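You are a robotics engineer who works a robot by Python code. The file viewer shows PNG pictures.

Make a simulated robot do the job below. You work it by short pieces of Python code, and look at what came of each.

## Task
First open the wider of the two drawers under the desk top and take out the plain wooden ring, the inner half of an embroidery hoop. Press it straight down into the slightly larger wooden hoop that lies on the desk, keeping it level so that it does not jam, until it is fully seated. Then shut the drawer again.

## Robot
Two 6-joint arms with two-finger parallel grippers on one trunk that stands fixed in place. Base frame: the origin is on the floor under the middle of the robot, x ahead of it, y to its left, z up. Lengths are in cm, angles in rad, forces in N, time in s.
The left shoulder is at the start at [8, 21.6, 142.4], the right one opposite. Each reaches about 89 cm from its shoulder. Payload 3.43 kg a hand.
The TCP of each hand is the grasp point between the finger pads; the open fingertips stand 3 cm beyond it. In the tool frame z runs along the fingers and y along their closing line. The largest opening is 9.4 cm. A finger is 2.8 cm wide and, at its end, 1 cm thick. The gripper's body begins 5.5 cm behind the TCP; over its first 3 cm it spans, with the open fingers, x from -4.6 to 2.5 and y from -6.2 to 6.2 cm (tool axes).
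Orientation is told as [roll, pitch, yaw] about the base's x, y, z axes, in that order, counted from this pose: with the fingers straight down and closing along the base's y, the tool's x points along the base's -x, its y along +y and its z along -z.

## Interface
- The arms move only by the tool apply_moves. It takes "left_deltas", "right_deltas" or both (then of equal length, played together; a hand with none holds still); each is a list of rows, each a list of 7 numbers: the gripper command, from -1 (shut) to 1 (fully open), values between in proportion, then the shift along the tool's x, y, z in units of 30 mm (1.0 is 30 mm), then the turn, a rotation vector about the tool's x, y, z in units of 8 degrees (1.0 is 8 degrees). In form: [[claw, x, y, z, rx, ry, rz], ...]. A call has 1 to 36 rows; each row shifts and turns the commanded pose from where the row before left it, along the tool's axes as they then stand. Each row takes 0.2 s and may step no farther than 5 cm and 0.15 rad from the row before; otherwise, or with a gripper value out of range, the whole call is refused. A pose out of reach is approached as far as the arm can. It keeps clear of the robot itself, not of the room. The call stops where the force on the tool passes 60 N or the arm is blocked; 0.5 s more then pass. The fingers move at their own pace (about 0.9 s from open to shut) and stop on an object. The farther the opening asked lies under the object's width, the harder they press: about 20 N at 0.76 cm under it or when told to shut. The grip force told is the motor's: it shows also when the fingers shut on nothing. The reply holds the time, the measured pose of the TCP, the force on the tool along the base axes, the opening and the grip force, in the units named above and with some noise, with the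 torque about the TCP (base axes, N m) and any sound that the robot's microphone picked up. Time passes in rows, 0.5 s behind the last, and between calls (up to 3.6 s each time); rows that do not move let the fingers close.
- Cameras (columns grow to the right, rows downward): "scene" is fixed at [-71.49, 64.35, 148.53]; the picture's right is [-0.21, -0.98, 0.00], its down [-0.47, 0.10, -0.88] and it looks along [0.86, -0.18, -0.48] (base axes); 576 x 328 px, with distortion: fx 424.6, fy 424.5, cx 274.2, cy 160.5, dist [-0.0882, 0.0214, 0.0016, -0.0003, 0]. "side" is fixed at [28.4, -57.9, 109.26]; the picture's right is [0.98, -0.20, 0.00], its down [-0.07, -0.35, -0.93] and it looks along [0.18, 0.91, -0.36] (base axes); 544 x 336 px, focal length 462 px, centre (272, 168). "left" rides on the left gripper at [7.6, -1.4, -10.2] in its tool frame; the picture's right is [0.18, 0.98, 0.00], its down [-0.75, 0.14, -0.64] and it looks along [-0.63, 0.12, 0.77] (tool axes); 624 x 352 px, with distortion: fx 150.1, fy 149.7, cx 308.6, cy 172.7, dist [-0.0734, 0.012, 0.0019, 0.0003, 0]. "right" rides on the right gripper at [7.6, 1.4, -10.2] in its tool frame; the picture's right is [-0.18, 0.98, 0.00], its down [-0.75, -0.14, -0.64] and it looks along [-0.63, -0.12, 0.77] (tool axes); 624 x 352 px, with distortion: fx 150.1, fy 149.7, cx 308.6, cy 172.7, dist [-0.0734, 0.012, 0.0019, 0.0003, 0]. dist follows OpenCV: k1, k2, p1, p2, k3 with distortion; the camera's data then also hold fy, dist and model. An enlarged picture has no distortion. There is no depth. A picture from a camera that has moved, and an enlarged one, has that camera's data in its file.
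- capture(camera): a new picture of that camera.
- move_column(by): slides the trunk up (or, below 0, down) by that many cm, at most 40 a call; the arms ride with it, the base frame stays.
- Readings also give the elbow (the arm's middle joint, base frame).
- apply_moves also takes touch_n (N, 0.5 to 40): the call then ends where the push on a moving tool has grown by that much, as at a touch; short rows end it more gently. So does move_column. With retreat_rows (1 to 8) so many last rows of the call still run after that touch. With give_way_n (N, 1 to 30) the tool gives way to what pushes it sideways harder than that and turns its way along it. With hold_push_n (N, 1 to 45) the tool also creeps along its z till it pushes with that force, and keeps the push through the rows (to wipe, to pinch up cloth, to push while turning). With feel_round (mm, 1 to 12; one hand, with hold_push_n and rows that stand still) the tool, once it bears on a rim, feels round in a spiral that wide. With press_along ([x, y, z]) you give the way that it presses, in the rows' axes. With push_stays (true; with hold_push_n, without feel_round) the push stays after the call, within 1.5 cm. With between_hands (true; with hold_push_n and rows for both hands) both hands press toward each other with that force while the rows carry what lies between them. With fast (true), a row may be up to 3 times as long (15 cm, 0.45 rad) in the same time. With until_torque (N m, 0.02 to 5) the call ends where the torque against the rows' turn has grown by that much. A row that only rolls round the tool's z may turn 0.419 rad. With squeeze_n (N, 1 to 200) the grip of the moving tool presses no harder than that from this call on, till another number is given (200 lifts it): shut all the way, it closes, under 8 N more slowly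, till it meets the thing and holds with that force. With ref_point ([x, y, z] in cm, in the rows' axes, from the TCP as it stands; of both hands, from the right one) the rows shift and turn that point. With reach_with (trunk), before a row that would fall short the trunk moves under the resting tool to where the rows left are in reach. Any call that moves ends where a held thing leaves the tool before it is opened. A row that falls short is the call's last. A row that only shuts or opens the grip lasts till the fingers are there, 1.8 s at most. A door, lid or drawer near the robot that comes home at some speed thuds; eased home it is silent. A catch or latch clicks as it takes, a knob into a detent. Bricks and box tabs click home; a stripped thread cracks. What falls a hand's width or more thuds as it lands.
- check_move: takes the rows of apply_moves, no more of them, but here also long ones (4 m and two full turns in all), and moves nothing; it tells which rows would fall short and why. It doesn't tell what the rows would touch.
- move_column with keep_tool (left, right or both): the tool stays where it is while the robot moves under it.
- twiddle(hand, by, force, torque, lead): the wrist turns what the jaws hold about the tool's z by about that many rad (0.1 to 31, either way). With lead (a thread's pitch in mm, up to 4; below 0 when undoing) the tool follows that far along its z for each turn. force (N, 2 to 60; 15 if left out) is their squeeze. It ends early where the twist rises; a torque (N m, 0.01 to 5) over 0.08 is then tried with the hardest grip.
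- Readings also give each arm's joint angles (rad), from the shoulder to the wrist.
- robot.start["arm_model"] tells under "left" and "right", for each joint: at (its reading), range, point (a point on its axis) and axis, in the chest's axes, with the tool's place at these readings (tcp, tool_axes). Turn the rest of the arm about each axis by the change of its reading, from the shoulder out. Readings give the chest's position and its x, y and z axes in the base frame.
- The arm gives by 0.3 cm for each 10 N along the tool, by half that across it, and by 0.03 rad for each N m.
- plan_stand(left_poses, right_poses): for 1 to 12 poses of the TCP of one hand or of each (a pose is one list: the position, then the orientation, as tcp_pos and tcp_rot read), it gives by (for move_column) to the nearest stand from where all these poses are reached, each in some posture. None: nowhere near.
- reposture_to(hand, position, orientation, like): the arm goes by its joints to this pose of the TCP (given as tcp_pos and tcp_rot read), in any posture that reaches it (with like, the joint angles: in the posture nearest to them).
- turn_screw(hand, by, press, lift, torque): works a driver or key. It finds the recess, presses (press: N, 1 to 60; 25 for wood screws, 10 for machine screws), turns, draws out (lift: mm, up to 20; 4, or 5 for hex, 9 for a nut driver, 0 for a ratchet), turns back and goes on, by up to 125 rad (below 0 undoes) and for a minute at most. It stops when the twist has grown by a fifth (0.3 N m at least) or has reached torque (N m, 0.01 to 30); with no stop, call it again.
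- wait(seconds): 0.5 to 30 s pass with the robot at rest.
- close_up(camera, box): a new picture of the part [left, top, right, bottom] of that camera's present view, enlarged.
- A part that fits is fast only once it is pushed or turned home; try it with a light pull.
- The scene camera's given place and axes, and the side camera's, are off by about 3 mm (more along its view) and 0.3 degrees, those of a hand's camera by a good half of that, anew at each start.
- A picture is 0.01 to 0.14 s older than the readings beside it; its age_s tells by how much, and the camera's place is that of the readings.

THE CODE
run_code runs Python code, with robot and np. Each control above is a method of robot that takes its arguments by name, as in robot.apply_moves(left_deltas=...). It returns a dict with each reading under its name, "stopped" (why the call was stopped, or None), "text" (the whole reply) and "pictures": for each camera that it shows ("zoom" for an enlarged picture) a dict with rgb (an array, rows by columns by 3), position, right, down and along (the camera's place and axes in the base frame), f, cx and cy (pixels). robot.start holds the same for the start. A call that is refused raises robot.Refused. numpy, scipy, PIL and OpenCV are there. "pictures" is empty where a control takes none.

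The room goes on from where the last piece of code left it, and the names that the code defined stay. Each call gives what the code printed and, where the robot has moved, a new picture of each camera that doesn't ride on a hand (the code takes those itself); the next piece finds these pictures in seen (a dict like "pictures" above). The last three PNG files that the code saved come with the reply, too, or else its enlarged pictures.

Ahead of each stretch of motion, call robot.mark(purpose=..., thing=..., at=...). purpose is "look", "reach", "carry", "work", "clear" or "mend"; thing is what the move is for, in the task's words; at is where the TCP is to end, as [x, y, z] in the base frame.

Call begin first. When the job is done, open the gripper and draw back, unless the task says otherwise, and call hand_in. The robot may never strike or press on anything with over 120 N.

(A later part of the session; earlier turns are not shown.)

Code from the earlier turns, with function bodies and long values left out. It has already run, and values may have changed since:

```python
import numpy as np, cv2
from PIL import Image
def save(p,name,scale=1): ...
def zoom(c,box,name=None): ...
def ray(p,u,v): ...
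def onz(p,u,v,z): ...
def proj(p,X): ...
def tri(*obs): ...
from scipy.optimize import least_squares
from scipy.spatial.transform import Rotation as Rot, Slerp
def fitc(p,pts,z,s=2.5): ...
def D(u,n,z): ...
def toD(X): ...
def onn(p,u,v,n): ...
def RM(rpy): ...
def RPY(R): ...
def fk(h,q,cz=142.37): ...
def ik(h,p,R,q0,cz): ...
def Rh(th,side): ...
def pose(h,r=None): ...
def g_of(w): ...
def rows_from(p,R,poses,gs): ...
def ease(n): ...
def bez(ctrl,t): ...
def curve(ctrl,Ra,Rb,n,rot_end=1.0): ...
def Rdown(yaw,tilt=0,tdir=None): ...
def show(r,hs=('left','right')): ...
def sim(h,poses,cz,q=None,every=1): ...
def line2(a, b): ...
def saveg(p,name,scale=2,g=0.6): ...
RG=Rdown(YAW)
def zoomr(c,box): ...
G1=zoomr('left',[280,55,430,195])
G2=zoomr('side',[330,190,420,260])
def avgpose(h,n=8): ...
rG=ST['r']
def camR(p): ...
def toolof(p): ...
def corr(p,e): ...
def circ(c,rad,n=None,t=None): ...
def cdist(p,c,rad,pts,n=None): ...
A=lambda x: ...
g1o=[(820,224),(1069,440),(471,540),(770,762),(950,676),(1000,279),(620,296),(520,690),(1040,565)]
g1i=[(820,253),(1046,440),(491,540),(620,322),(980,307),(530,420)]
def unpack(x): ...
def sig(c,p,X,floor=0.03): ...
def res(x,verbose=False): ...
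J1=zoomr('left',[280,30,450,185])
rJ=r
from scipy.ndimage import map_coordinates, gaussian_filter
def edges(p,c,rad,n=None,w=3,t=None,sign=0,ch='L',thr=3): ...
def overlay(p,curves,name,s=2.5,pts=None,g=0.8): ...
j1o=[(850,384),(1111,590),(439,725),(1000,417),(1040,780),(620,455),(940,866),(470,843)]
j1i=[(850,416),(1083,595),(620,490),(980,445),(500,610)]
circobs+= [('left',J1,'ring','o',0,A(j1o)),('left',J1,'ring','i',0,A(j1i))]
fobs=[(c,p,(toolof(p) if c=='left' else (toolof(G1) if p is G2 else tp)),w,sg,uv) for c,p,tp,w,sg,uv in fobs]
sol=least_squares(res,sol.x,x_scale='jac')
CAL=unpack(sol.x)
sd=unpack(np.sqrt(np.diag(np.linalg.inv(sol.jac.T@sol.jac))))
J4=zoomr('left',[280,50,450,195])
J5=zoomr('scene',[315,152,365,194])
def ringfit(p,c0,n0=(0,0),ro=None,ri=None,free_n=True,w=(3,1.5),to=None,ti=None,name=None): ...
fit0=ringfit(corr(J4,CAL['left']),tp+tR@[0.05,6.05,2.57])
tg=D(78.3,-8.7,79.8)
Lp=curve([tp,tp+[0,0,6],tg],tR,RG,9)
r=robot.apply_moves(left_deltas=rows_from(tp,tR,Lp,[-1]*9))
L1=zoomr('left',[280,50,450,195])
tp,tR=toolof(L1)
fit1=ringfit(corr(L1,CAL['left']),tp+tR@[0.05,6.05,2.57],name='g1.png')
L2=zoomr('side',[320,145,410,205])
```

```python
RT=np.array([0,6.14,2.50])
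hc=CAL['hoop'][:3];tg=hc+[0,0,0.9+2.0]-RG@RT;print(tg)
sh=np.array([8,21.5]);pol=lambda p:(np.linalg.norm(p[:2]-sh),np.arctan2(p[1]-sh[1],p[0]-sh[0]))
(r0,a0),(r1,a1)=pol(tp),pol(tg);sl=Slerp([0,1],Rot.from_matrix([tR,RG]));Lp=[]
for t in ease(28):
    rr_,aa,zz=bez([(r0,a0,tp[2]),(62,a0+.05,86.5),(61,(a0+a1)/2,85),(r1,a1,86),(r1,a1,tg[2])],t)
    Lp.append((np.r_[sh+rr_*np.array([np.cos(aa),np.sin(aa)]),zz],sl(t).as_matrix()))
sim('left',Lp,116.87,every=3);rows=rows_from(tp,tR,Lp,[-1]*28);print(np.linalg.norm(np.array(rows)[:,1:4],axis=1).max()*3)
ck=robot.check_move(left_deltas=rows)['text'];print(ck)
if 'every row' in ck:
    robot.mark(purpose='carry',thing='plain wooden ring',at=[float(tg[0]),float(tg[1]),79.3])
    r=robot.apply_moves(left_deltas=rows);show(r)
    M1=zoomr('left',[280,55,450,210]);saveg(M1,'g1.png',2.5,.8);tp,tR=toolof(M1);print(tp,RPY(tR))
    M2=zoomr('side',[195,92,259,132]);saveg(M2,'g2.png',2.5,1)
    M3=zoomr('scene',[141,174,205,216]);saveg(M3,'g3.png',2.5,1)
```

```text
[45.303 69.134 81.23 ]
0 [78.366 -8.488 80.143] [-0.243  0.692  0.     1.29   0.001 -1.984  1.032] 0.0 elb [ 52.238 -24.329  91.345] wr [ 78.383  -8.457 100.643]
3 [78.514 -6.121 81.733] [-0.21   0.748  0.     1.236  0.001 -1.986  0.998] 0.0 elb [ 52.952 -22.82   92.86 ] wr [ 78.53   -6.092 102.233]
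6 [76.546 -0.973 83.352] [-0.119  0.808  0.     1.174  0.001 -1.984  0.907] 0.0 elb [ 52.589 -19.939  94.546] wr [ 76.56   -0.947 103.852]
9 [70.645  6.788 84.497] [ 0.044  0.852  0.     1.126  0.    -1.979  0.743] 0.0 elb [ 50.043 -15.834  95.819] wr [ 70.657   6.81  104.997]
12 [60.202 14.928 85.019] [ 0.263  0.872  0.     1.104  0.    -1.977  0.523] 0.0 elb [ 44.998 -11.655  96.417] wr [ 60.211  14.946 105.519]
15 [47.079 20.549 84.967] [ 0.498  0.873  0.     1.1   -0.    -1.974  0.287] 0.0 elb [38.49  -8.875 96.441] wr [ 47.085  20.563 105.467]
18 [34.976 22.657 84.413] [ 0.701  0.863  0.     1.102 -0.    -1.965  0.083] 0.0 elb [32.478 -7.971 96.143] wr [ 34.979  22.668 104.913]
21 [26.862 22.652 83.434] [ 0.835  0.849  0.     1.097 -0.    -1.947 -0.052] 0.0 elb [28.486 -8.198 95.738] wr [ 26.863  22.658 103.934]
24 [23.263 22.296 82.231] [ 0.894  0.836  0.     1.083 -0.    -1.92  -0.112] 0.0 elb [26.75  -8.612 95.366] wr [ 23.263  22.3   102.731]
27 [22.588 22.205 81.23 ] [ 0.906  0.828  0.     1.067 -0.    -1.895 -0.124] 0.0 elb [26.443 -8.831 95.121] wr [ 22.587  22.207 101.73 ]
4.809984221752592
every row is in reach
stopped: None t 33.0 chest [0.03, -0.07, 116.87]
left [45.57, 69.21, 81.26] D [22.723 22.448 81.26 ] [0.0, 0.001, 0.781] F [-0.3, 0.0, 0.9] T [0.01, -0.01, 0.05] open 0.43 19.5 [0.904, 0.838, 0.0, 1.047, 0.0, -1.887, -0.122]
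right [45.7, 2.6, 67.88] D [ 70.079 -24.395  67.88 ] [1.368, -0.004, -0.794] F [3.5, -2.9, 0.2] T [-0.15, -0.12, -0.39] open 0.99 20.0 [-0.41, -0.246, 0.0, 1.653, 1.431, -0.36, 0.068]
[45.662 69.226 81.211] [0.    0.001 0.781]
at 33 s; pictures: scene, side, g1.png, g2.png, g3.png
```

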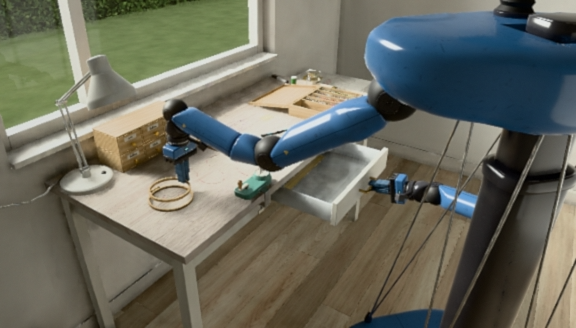

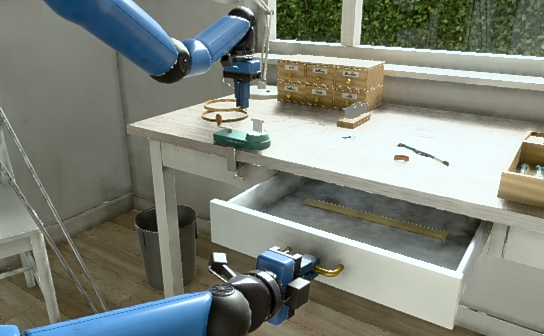

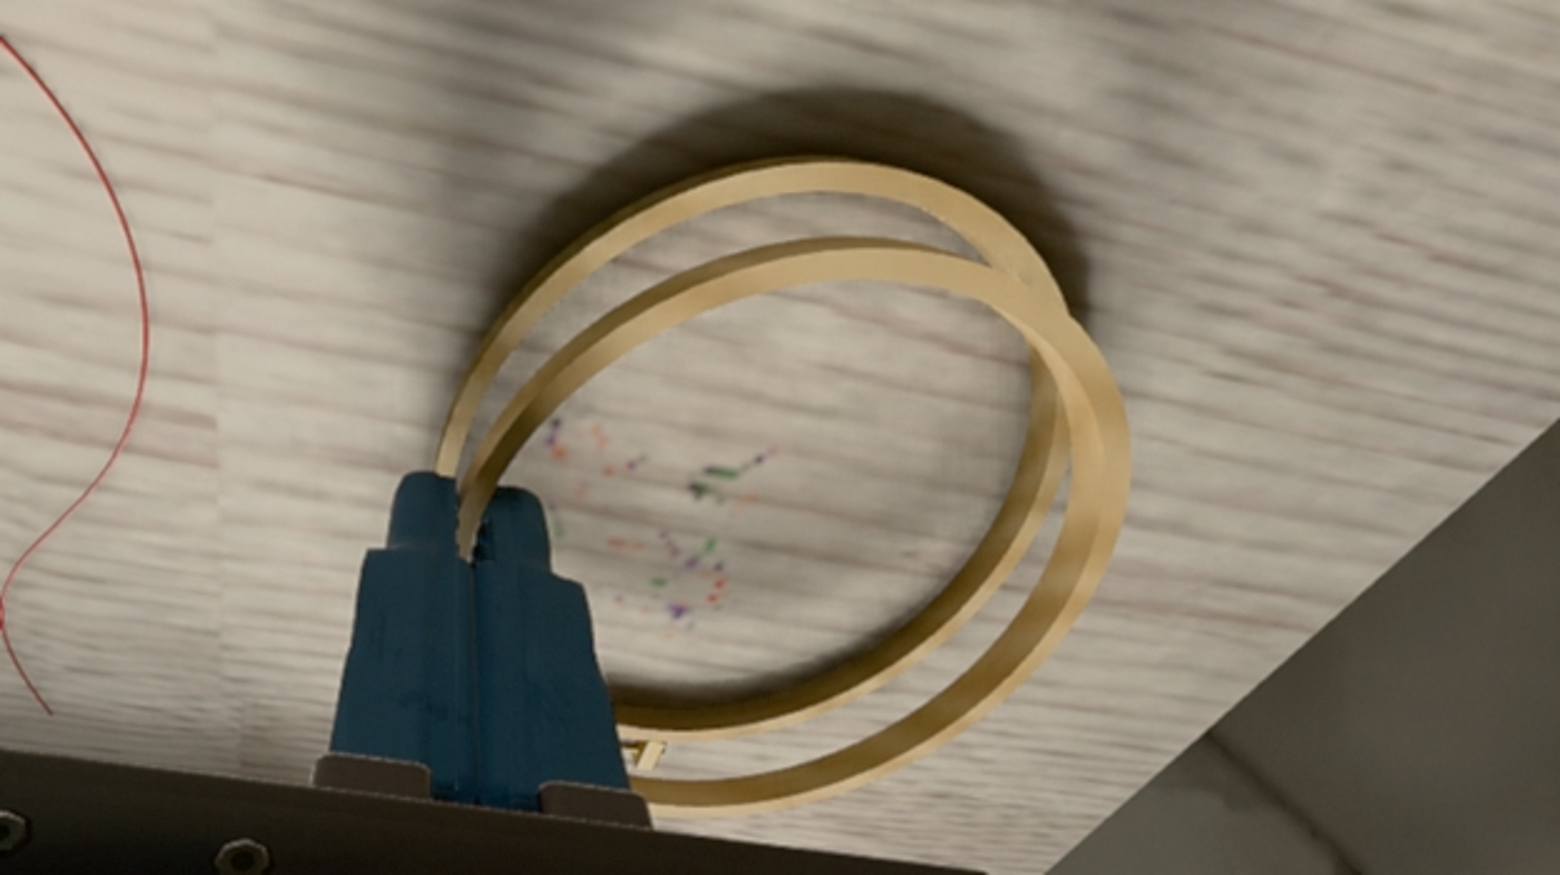

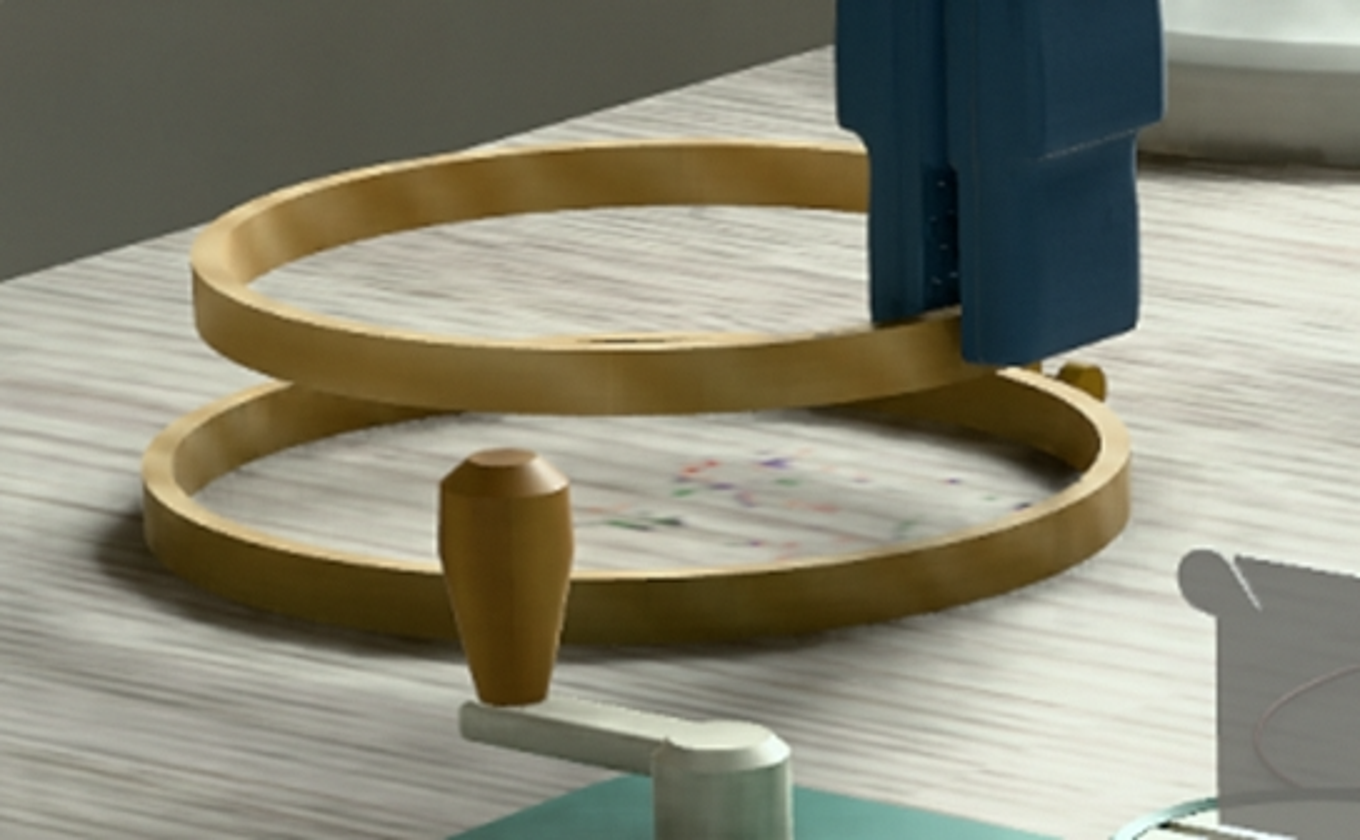

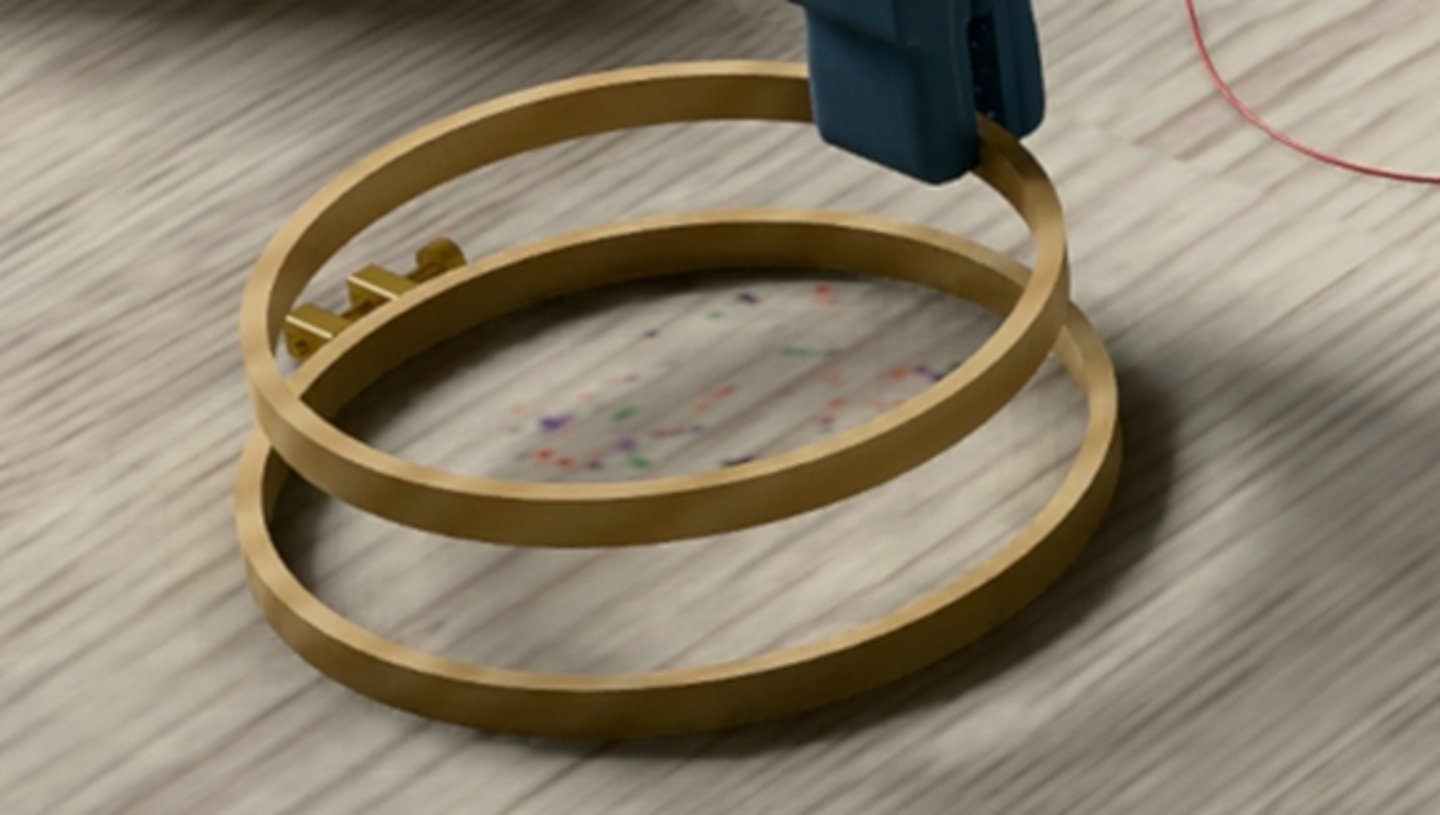

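```python
HH=0.9
def inside_ring(X,c,n,ro,ri,m):
    Y=Rot.from_rotvec([n[0],n[1],0]).inv().apply(X-c);rr=np.hypot(Y[:,0],Y[:,1])
    return (rr<ro+m)&(rr>ri-m)&(Y[:,2]<m)&(Y[:,2]>-HH-m)
def inside_hand(X,tp,tR,w,m=.15):
    Y=(X-tp)@tR;ay=np.abs(Y[:,1])
    f=(np.abs(Y[:,0])<1.5+m)&(ay>w/2-m-.1)&(ay<w/2+np.where(Y[:,2]>.2,1.05,1.45)+m)&(Y[:,2]<3+m)&(Y[:,2]>-6)
    b=(Y[:,0]>-4.6)&(Y[:,0]<2.6)&(ay<6.2)&(Y[:,2]<-5.4)&(Y[:,2]>-14)
    return f|b
def model(x):
    return {'hoop':(x[0:3],np.zeros(2),x[8],x[9]),'ring':(x[0:3]+x[3:6],x[6:8],x[10],x[11])}
def cedge(M,o,io,b):
    c,n,ro,ri=M[o];return c-b*HH*Rot.from_rotvec([n[0],n[1],0]).apply([0,0,1]),(ro if io=='o' else ri),n
def extract(p,M,hand,w,skip=()):
    rgb=p['rgb'].astype(float);ims=[gaussian_filter(rgb.mean(2),.6),gaussian_filter(rgb[...,0]-rgb[...,2],.6)]
    t=np.linspace(0,2*np.pi,120,endpoint=False);cand=[];allQ=[]
    for o in M:
      for io in 'oi':
        for b in (0,1):
            c,rad,n=cedge(M,o,io,b);td=np.linspace(0,2*np.pi,720,endpoint=False);X=circ(c,rad,n,td);d=p['position']-X;d/=np.linalg.norm(d,axis=1)[:,None]
            ss=np.r_[np.arange(.06,2,.06),np.arange(2,14,.12)];Y=(X[:,None]+ss[None,:,None]*d[:,None]).reshape(-1,3)
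            occ=inside_hand(Y,*hand)
            for oo in M: occ|=inside_ring(Y,*M[oo],-.005)
            vis=~occ.reshape(len(X),-1).any(1)
            Q=proj(p,X);allQ.append(((o,io,b),Q[vis]));cand.append(((o,io,b),Q,vis))
    out={}
    for key,Q,vis in cand:
        if key in skip: continue
        oth=np.concatenate([q for k,q in allQ if k!=key]);pts=[];ss=np.arange(-w,w+.01,.1)
        for i in range(0,720,6):
            q=Q[i]
            if not vis[[i-3,i,(i+3)%720]].all() or not(w+1<q[0]<rgb.shape[1]-w-1 and w+1<q[1]<rgb.shape[0]-w-1): continue
            if np.min(np.linalg.norm(oth-q,axis=1))<3.2: continue
            T=Q[(i+1)%720]-Q[i-1];T/=np.linalg.norm(T);nn=np.array([T[1],-T[0]])
            g=0
            for im in ims:
                pr_=0
                for k in (-1,0,1):
                    xy=q[None]+k*T+ss[:,None]*nn[None]-.5;pr_=pr_+map_coordinates(im,[xy[:,1],xy[:,0]],order=3,prefilter=False)/3
                g=g+np.gradient(pr_,ss)**2
            j=g.argmax()
            if g[j]>25 and 0<j<len(ss)-1: pts.append(q+ss[j]*nn)
        if len(pts): out[key]=np.array(pts)
    return out
def jointfit(pics,hand,x0,ws=(4,2.5,1.5,1.2),rsig=.03,draw=True,skip=()):
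    x=x0.copy();cams=['left','side','scene']
    for w in ws:
        E=[extract(corr(p,x[12+6*cams.index(c):][:6]),model(x),hand,w,skip) for c,p in pics]
        def f(y):
            M=model(y);o=[]
            for (c,p),e in zip(pics,E):
                pc=corr(p,y[12+6*cams.index(c):][:6])
                for key,pts in e.items():
                    ce,rad,n=cedge(M,*key);d=cdist(pc,ce,rad,pts,n)/.5;o.append(d/(1+d*d/(w/1.2)**2)**.25)
            o.append((y[8:12]-x0[8:12])/rsig)
            o.append((y[12:18]-x0[12:18])/np.r_[[.001]*3,[.002]*3]);o.append((y[18:]-x0[18:])/np.tile(np.r_[[.3]*3,[.002]*3],2))
            return np.concatenate(o)
        so=least_squares(f,x,x_scale='jac',max_nfev=15);x=so.x
    sd=np.sqrt(np.diag(np.linalg.inv(so.jac.T@so.jac)))
    print('hoop',x[:3],'ring-hoop',x[3:6],'+-',sd[3:6],'tilt',x[6:8].round(4).tolist(),'radii',x[8:12],'res',np.median(np.abs(so.fun)).round(2),[sum(map(len,e.values())) for e in E])
    if draw:
        M=model(x)
        for i,((c,p),e) in enumerate(zip(pics,E)):
            overlay(corr(p,x[12+6*cams.index(c):][:6]),[(circ(*cedge(M,o,io,0)),(255,0,0) if o=='ring' else (0,0,255)) for o in M for io in 'oi'],f'o{i}.png',pts=np.concatenate(list(e.values())))
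    return x
x0=np.r_[CAL['hoop'][:3],tp+tR@RT-CAL['hoop'][:3],0,0,6.86,6.42,6.38,5.94,CAL['left'],CAL['side'],CAL['scene']]
XJ=jointfit([('left',M1),('side',M2),('scene',M3)],(tp,tR,.43),x0,ws=(6,4,2.5,1.5,1.2))
print(tR.T@(XJ[:3]+XJ[3:6]-tp))
```

```text
hoop [41.005 73.509 75.806] ring-hoop [0.334 0.033 2.958] +- [0.004 0.003 0.004] tilt [-0.0005, -0.0026] radii [6.863 6.449 6.361 5.953] res 0.2 [405, 372, 587]
[0.029 6.108 2.449]
at 33 s; pictures: o0.png, o1.png, o2.png
```

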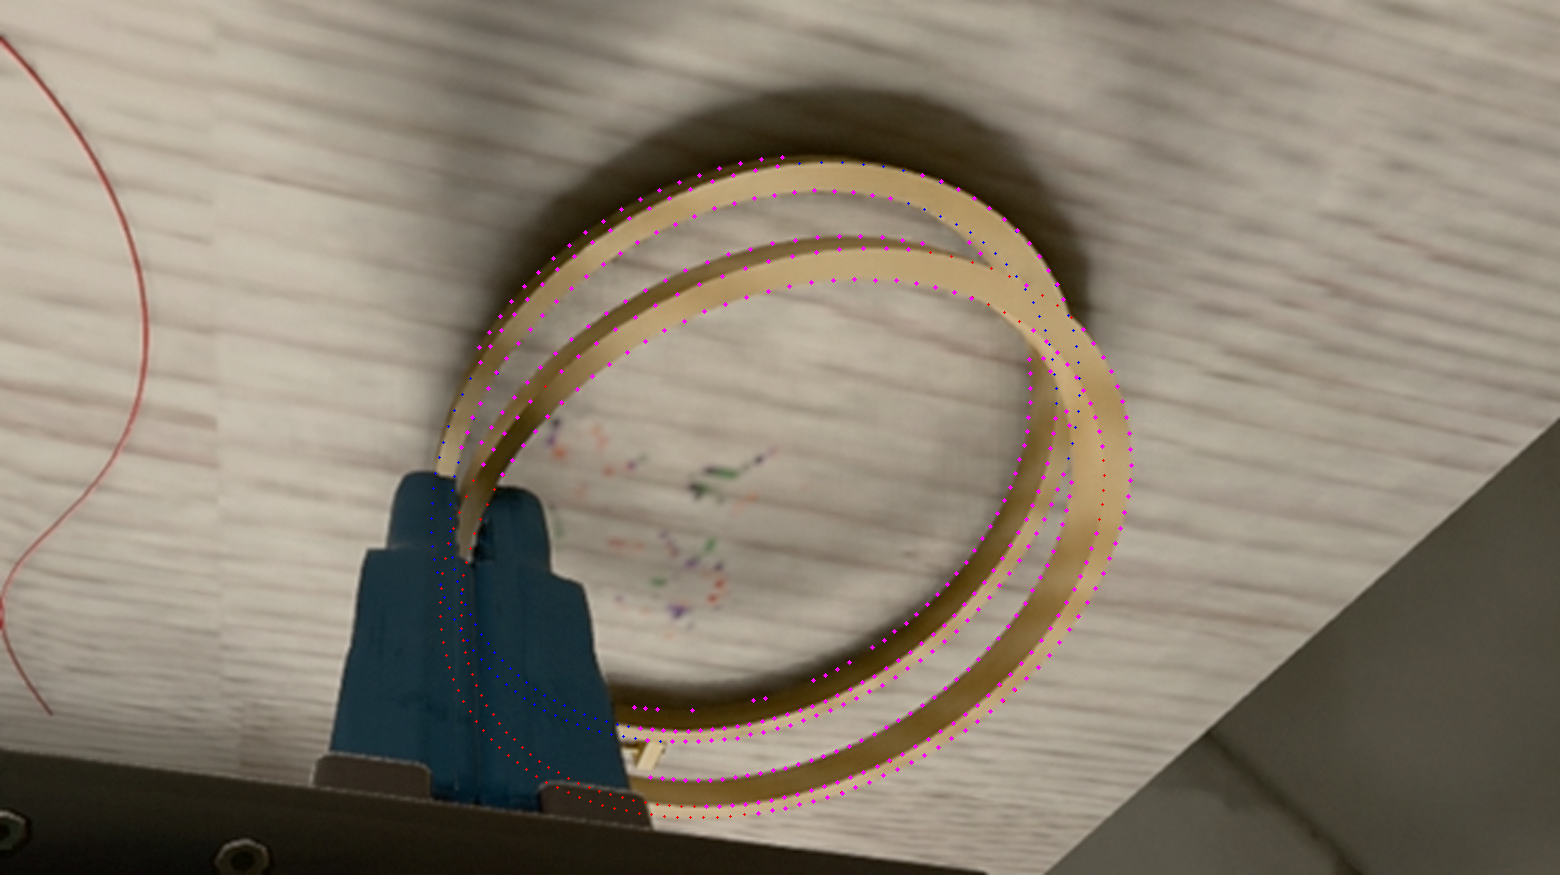

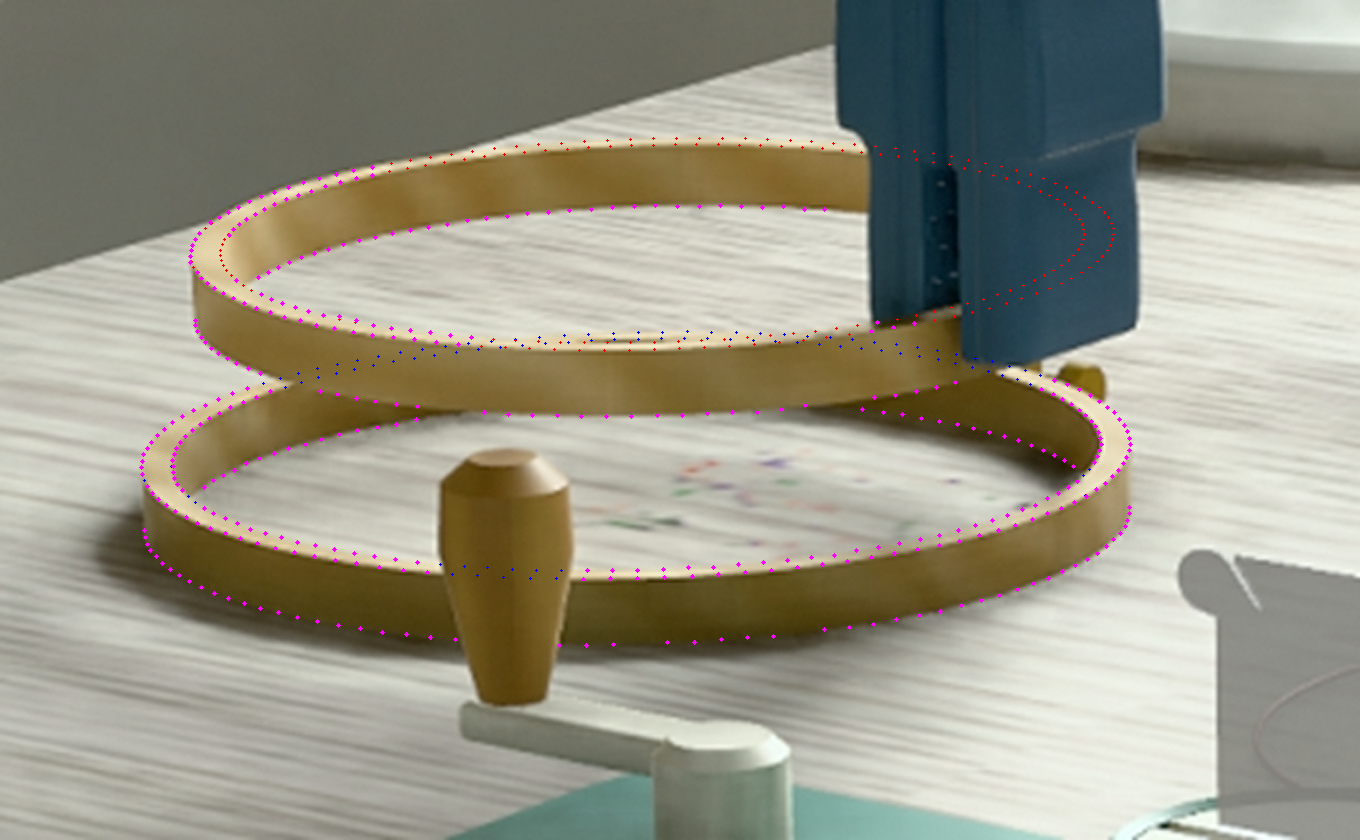

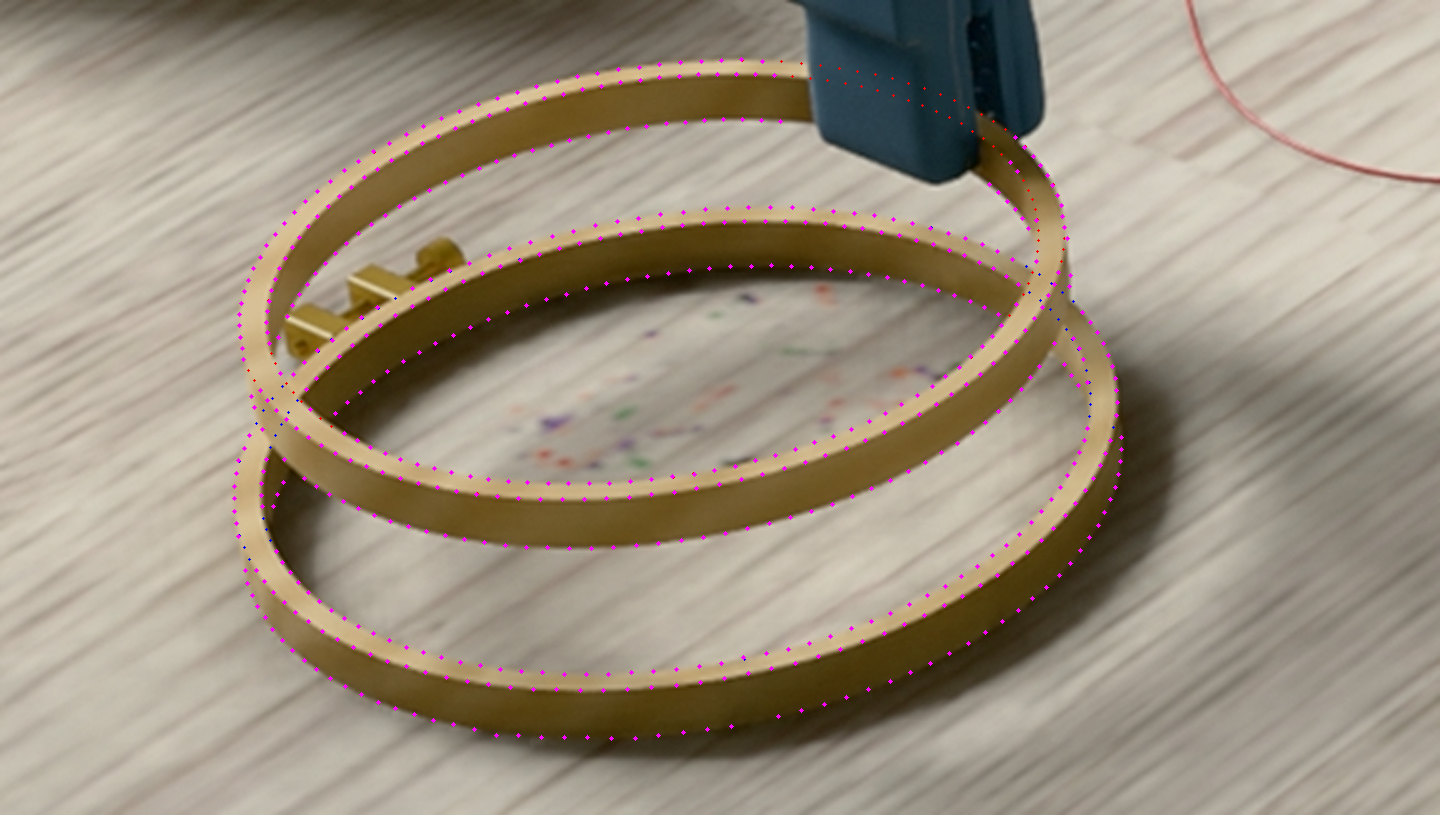

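```python
def look(guess,w=.43,draw=False,ws=(5,3,1.5,1.2),boxL=[280,45,455,205]):
    global M1,M2,M3,tp,tR,XJ
    M1=zoomr('left',boxL);M2=zoomr('side',[196,96,256,132]);M3=zoomr('scene',[142,178,202,216]);tp,tR=toolof(M1)
    x0=XJ.copy()
    if guess is None: x0[3:6]=tp+tR@RT-x0[:3]
    else: x0[3:6]=guess
    print('tool',tp,RPY(tR))
    XJ=jointfit([('left',M1),('side',M2),('scene',M3)],(tp,tR,w),x0,ws=ws,rsig=.002,draw=draw)
    if not draw:
        for p,n in [(M1,'g1'),(M2,'g2'),(M3,'g3')]: saveg(p,n+'.png',2.5,.9)
RT=tR.T@(XJ[:3]+XJ[3:6]-tp)
d=np.array([0,0,1.2])-XJ[3:6];tg=tp+d
robot.mark(purpose='carry',thing='plain wooden ring',at=[float(x) for x in tg])
r=robot.apply_moves(left_deltas=rows_from(tp,tR,curve([tp,tg+[0,0,1.0],tg],tR,tR,5),[-1]*5));show(r,['left'])
look(None)
```

```text
stopped: None t 34.3 chest [0.03, -0.06, 116.87]
left [45.22, 69.33, 79.59] D [22.391 22.284 79.59 ] [0.0, 0.001, 0.781] F [0.4, -0.6, -0.8] T [0.01, 0.0, 0.04] open 0.43 20.1 [0.909, 0.819, 0.0, 1.03, 0.0, -1.848, -0.126]
tool [45.306 69.148 79.548] [-0.001  0.     0.782]
hoop [40.964 73.416 75.906] ring-hoop [-0.004  0.047  1.187] +- [0.004 0.003 0.003] tilt [-0.001, -0.0025] radii [6.86  6.453 6.362 5.951] res 0.2 [302, 302, 446]
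at 34 s; pictures: scene, side, g1.png, g2.png, g3.png
```

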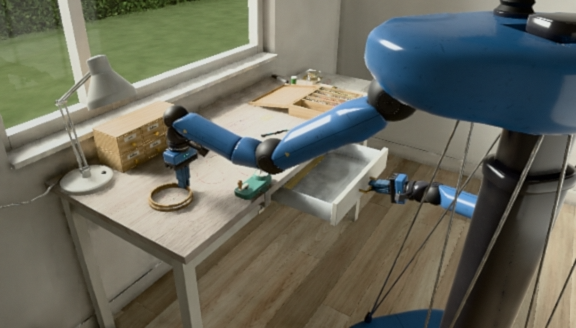

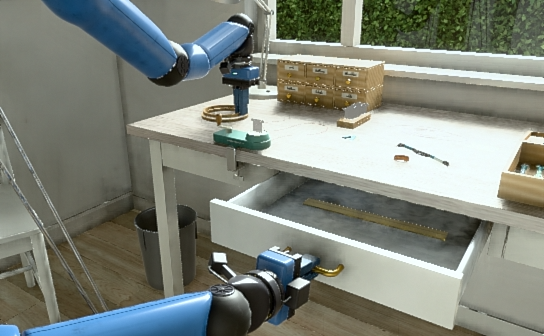

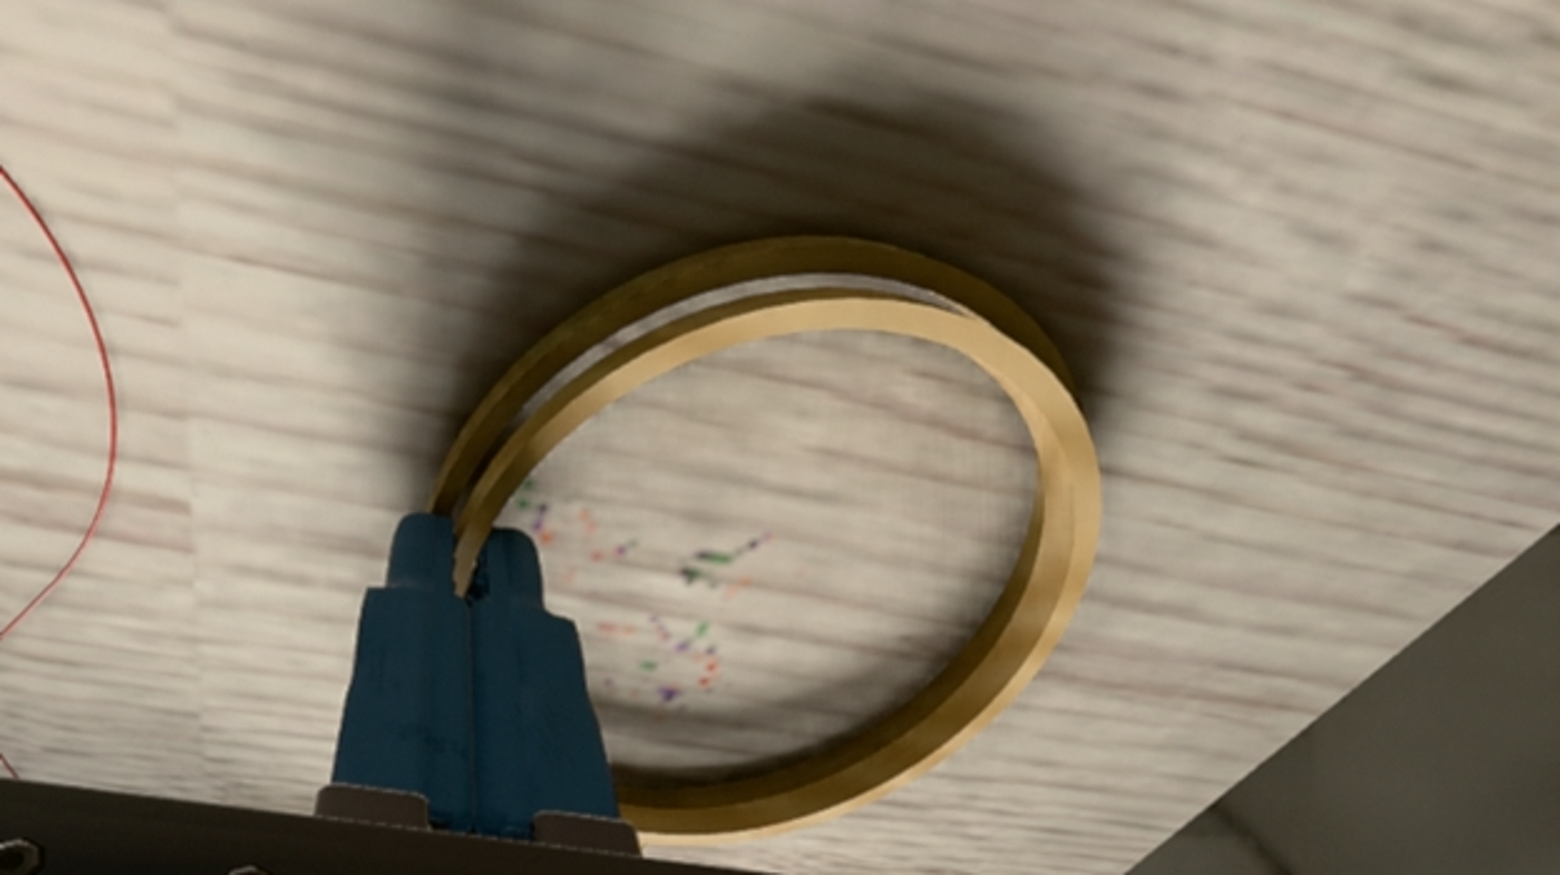

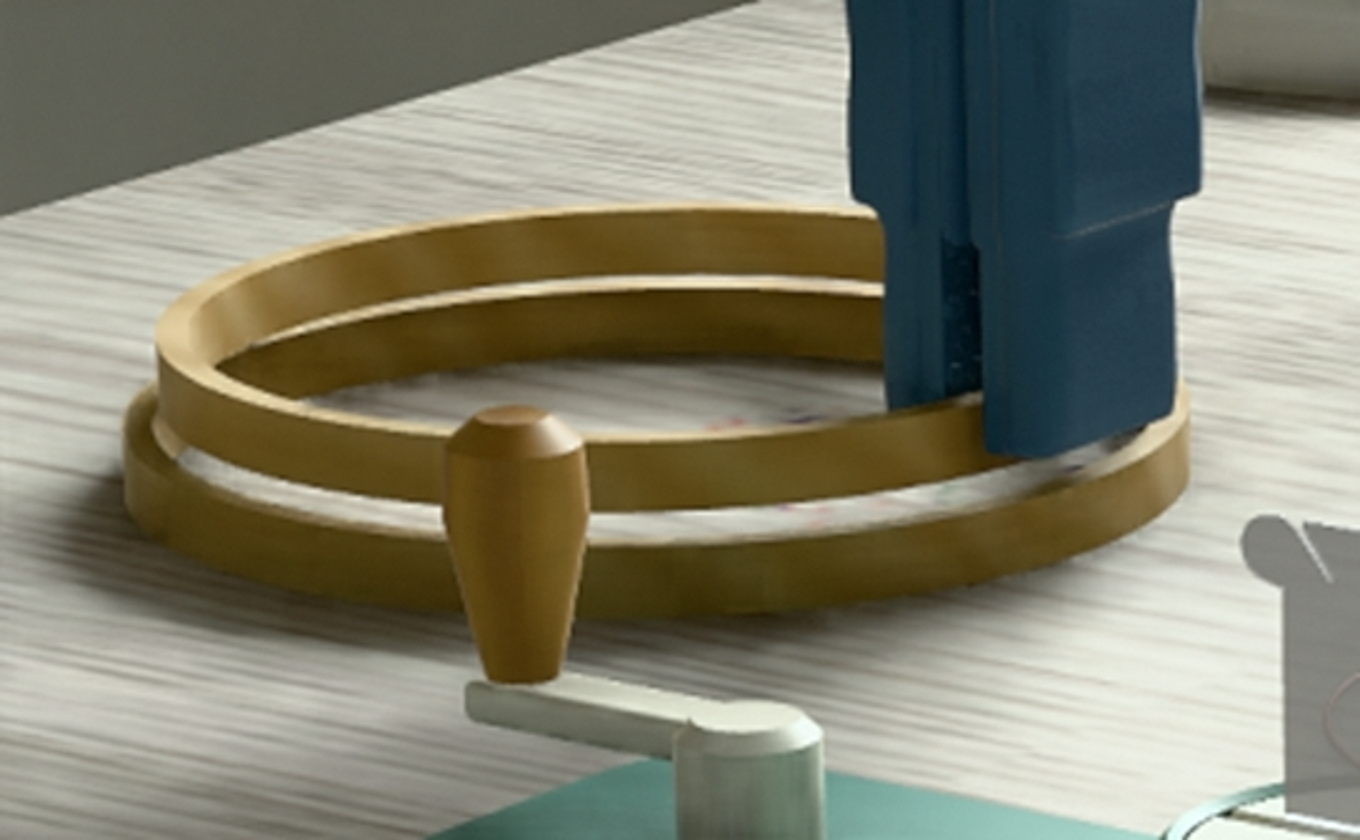

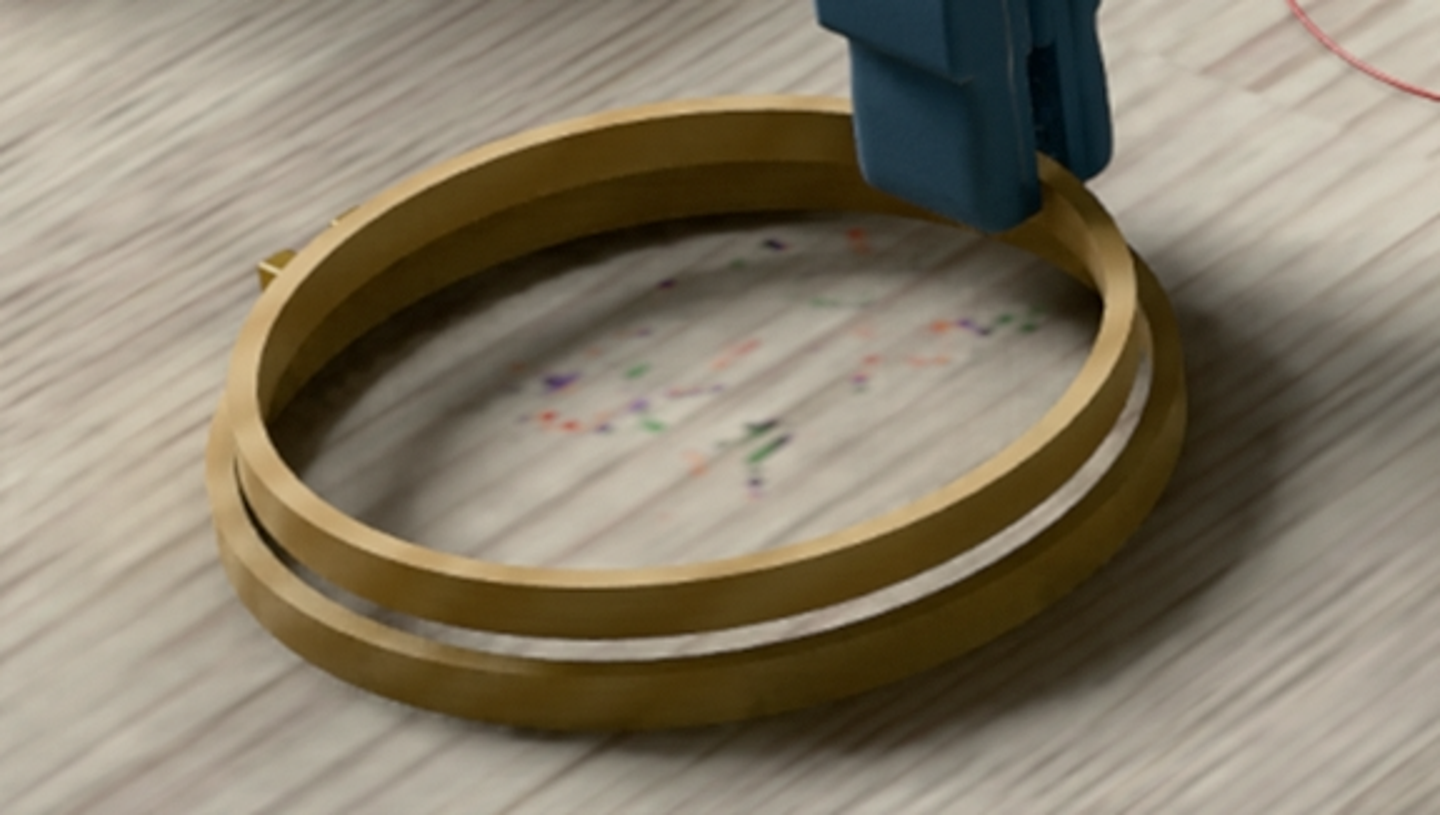

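```python
def wrows(ds,g): return [[float(g),*map(float,tR.T@np.array(d,float)/3),0,0,0] for d in ds]
robot.mark(purpose='work',thing='plain wooden ring',at=[float(tp[0]),float(tp[1]-.04),float(tp[2]-.63)])
r=robot.apply_moves(left_deltas=wrows([(0,-.04,-.09)]+[(0,0,-.09)]*6+[(0,0,0)]*2,-1),touch_n=4);show(r,['left']);print(r['text'][-500:])
look(None)
```

```text
stopped: None t 36.3 chest [0.0, -0.08, 116.88]
left [45.25, 69.2, 78.83] D [22.504 22.214 78.83 ] [0.001, -0.001, 0.781] F [-0.4, 1.4, 1.6] T [0.01, -0.01, -0.01] open 0.43 20.5 [0.906, 0.813, 0.0, 1.021, -0.002, -1.834, -0.124]
4, -0.794]
right_ft_force: [4.9, -4.2, -0.6]
right_mean force: [3.98, -3.99, -0.3]
right_ft_torque: [-0.11, -0.04, 0.25]
right_opening: 0.99
right_gripper_force: 20.5
right_joint angles: [-0.41, -0.246, 0.0, 1.653, 1.431, -0.36, 0.068]
right_elbow: [3.37, -23.62, 80.75]
left joints allow a turn about the tool's z of: [2.793, -3.142]
trunk travel left (down, up): [-50.1, 33.9]
chest position: [0.0, -0.08, 116.88]
chest axes: [[1.0, 0.0001, -0.0005], [-0.0001, 1.0, 0.0004], [0.0005, -0.0004, 1.0]]
tool [45.349 69.134 78.97 ] [-0.    -0.003  0.782]
hoop [40.993 73.475 75.937] ring-hoop [ 0.02  -0.028  0.599] +- [0.004 0.003 0.003] tilt [0.0002, -0.0043] radii [6.86  6.452 6.364 5.949] res 0.19 [194, 235, 363]
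at 36 s; pictures: scene, side, g1.png, g2.png, g3.png
```

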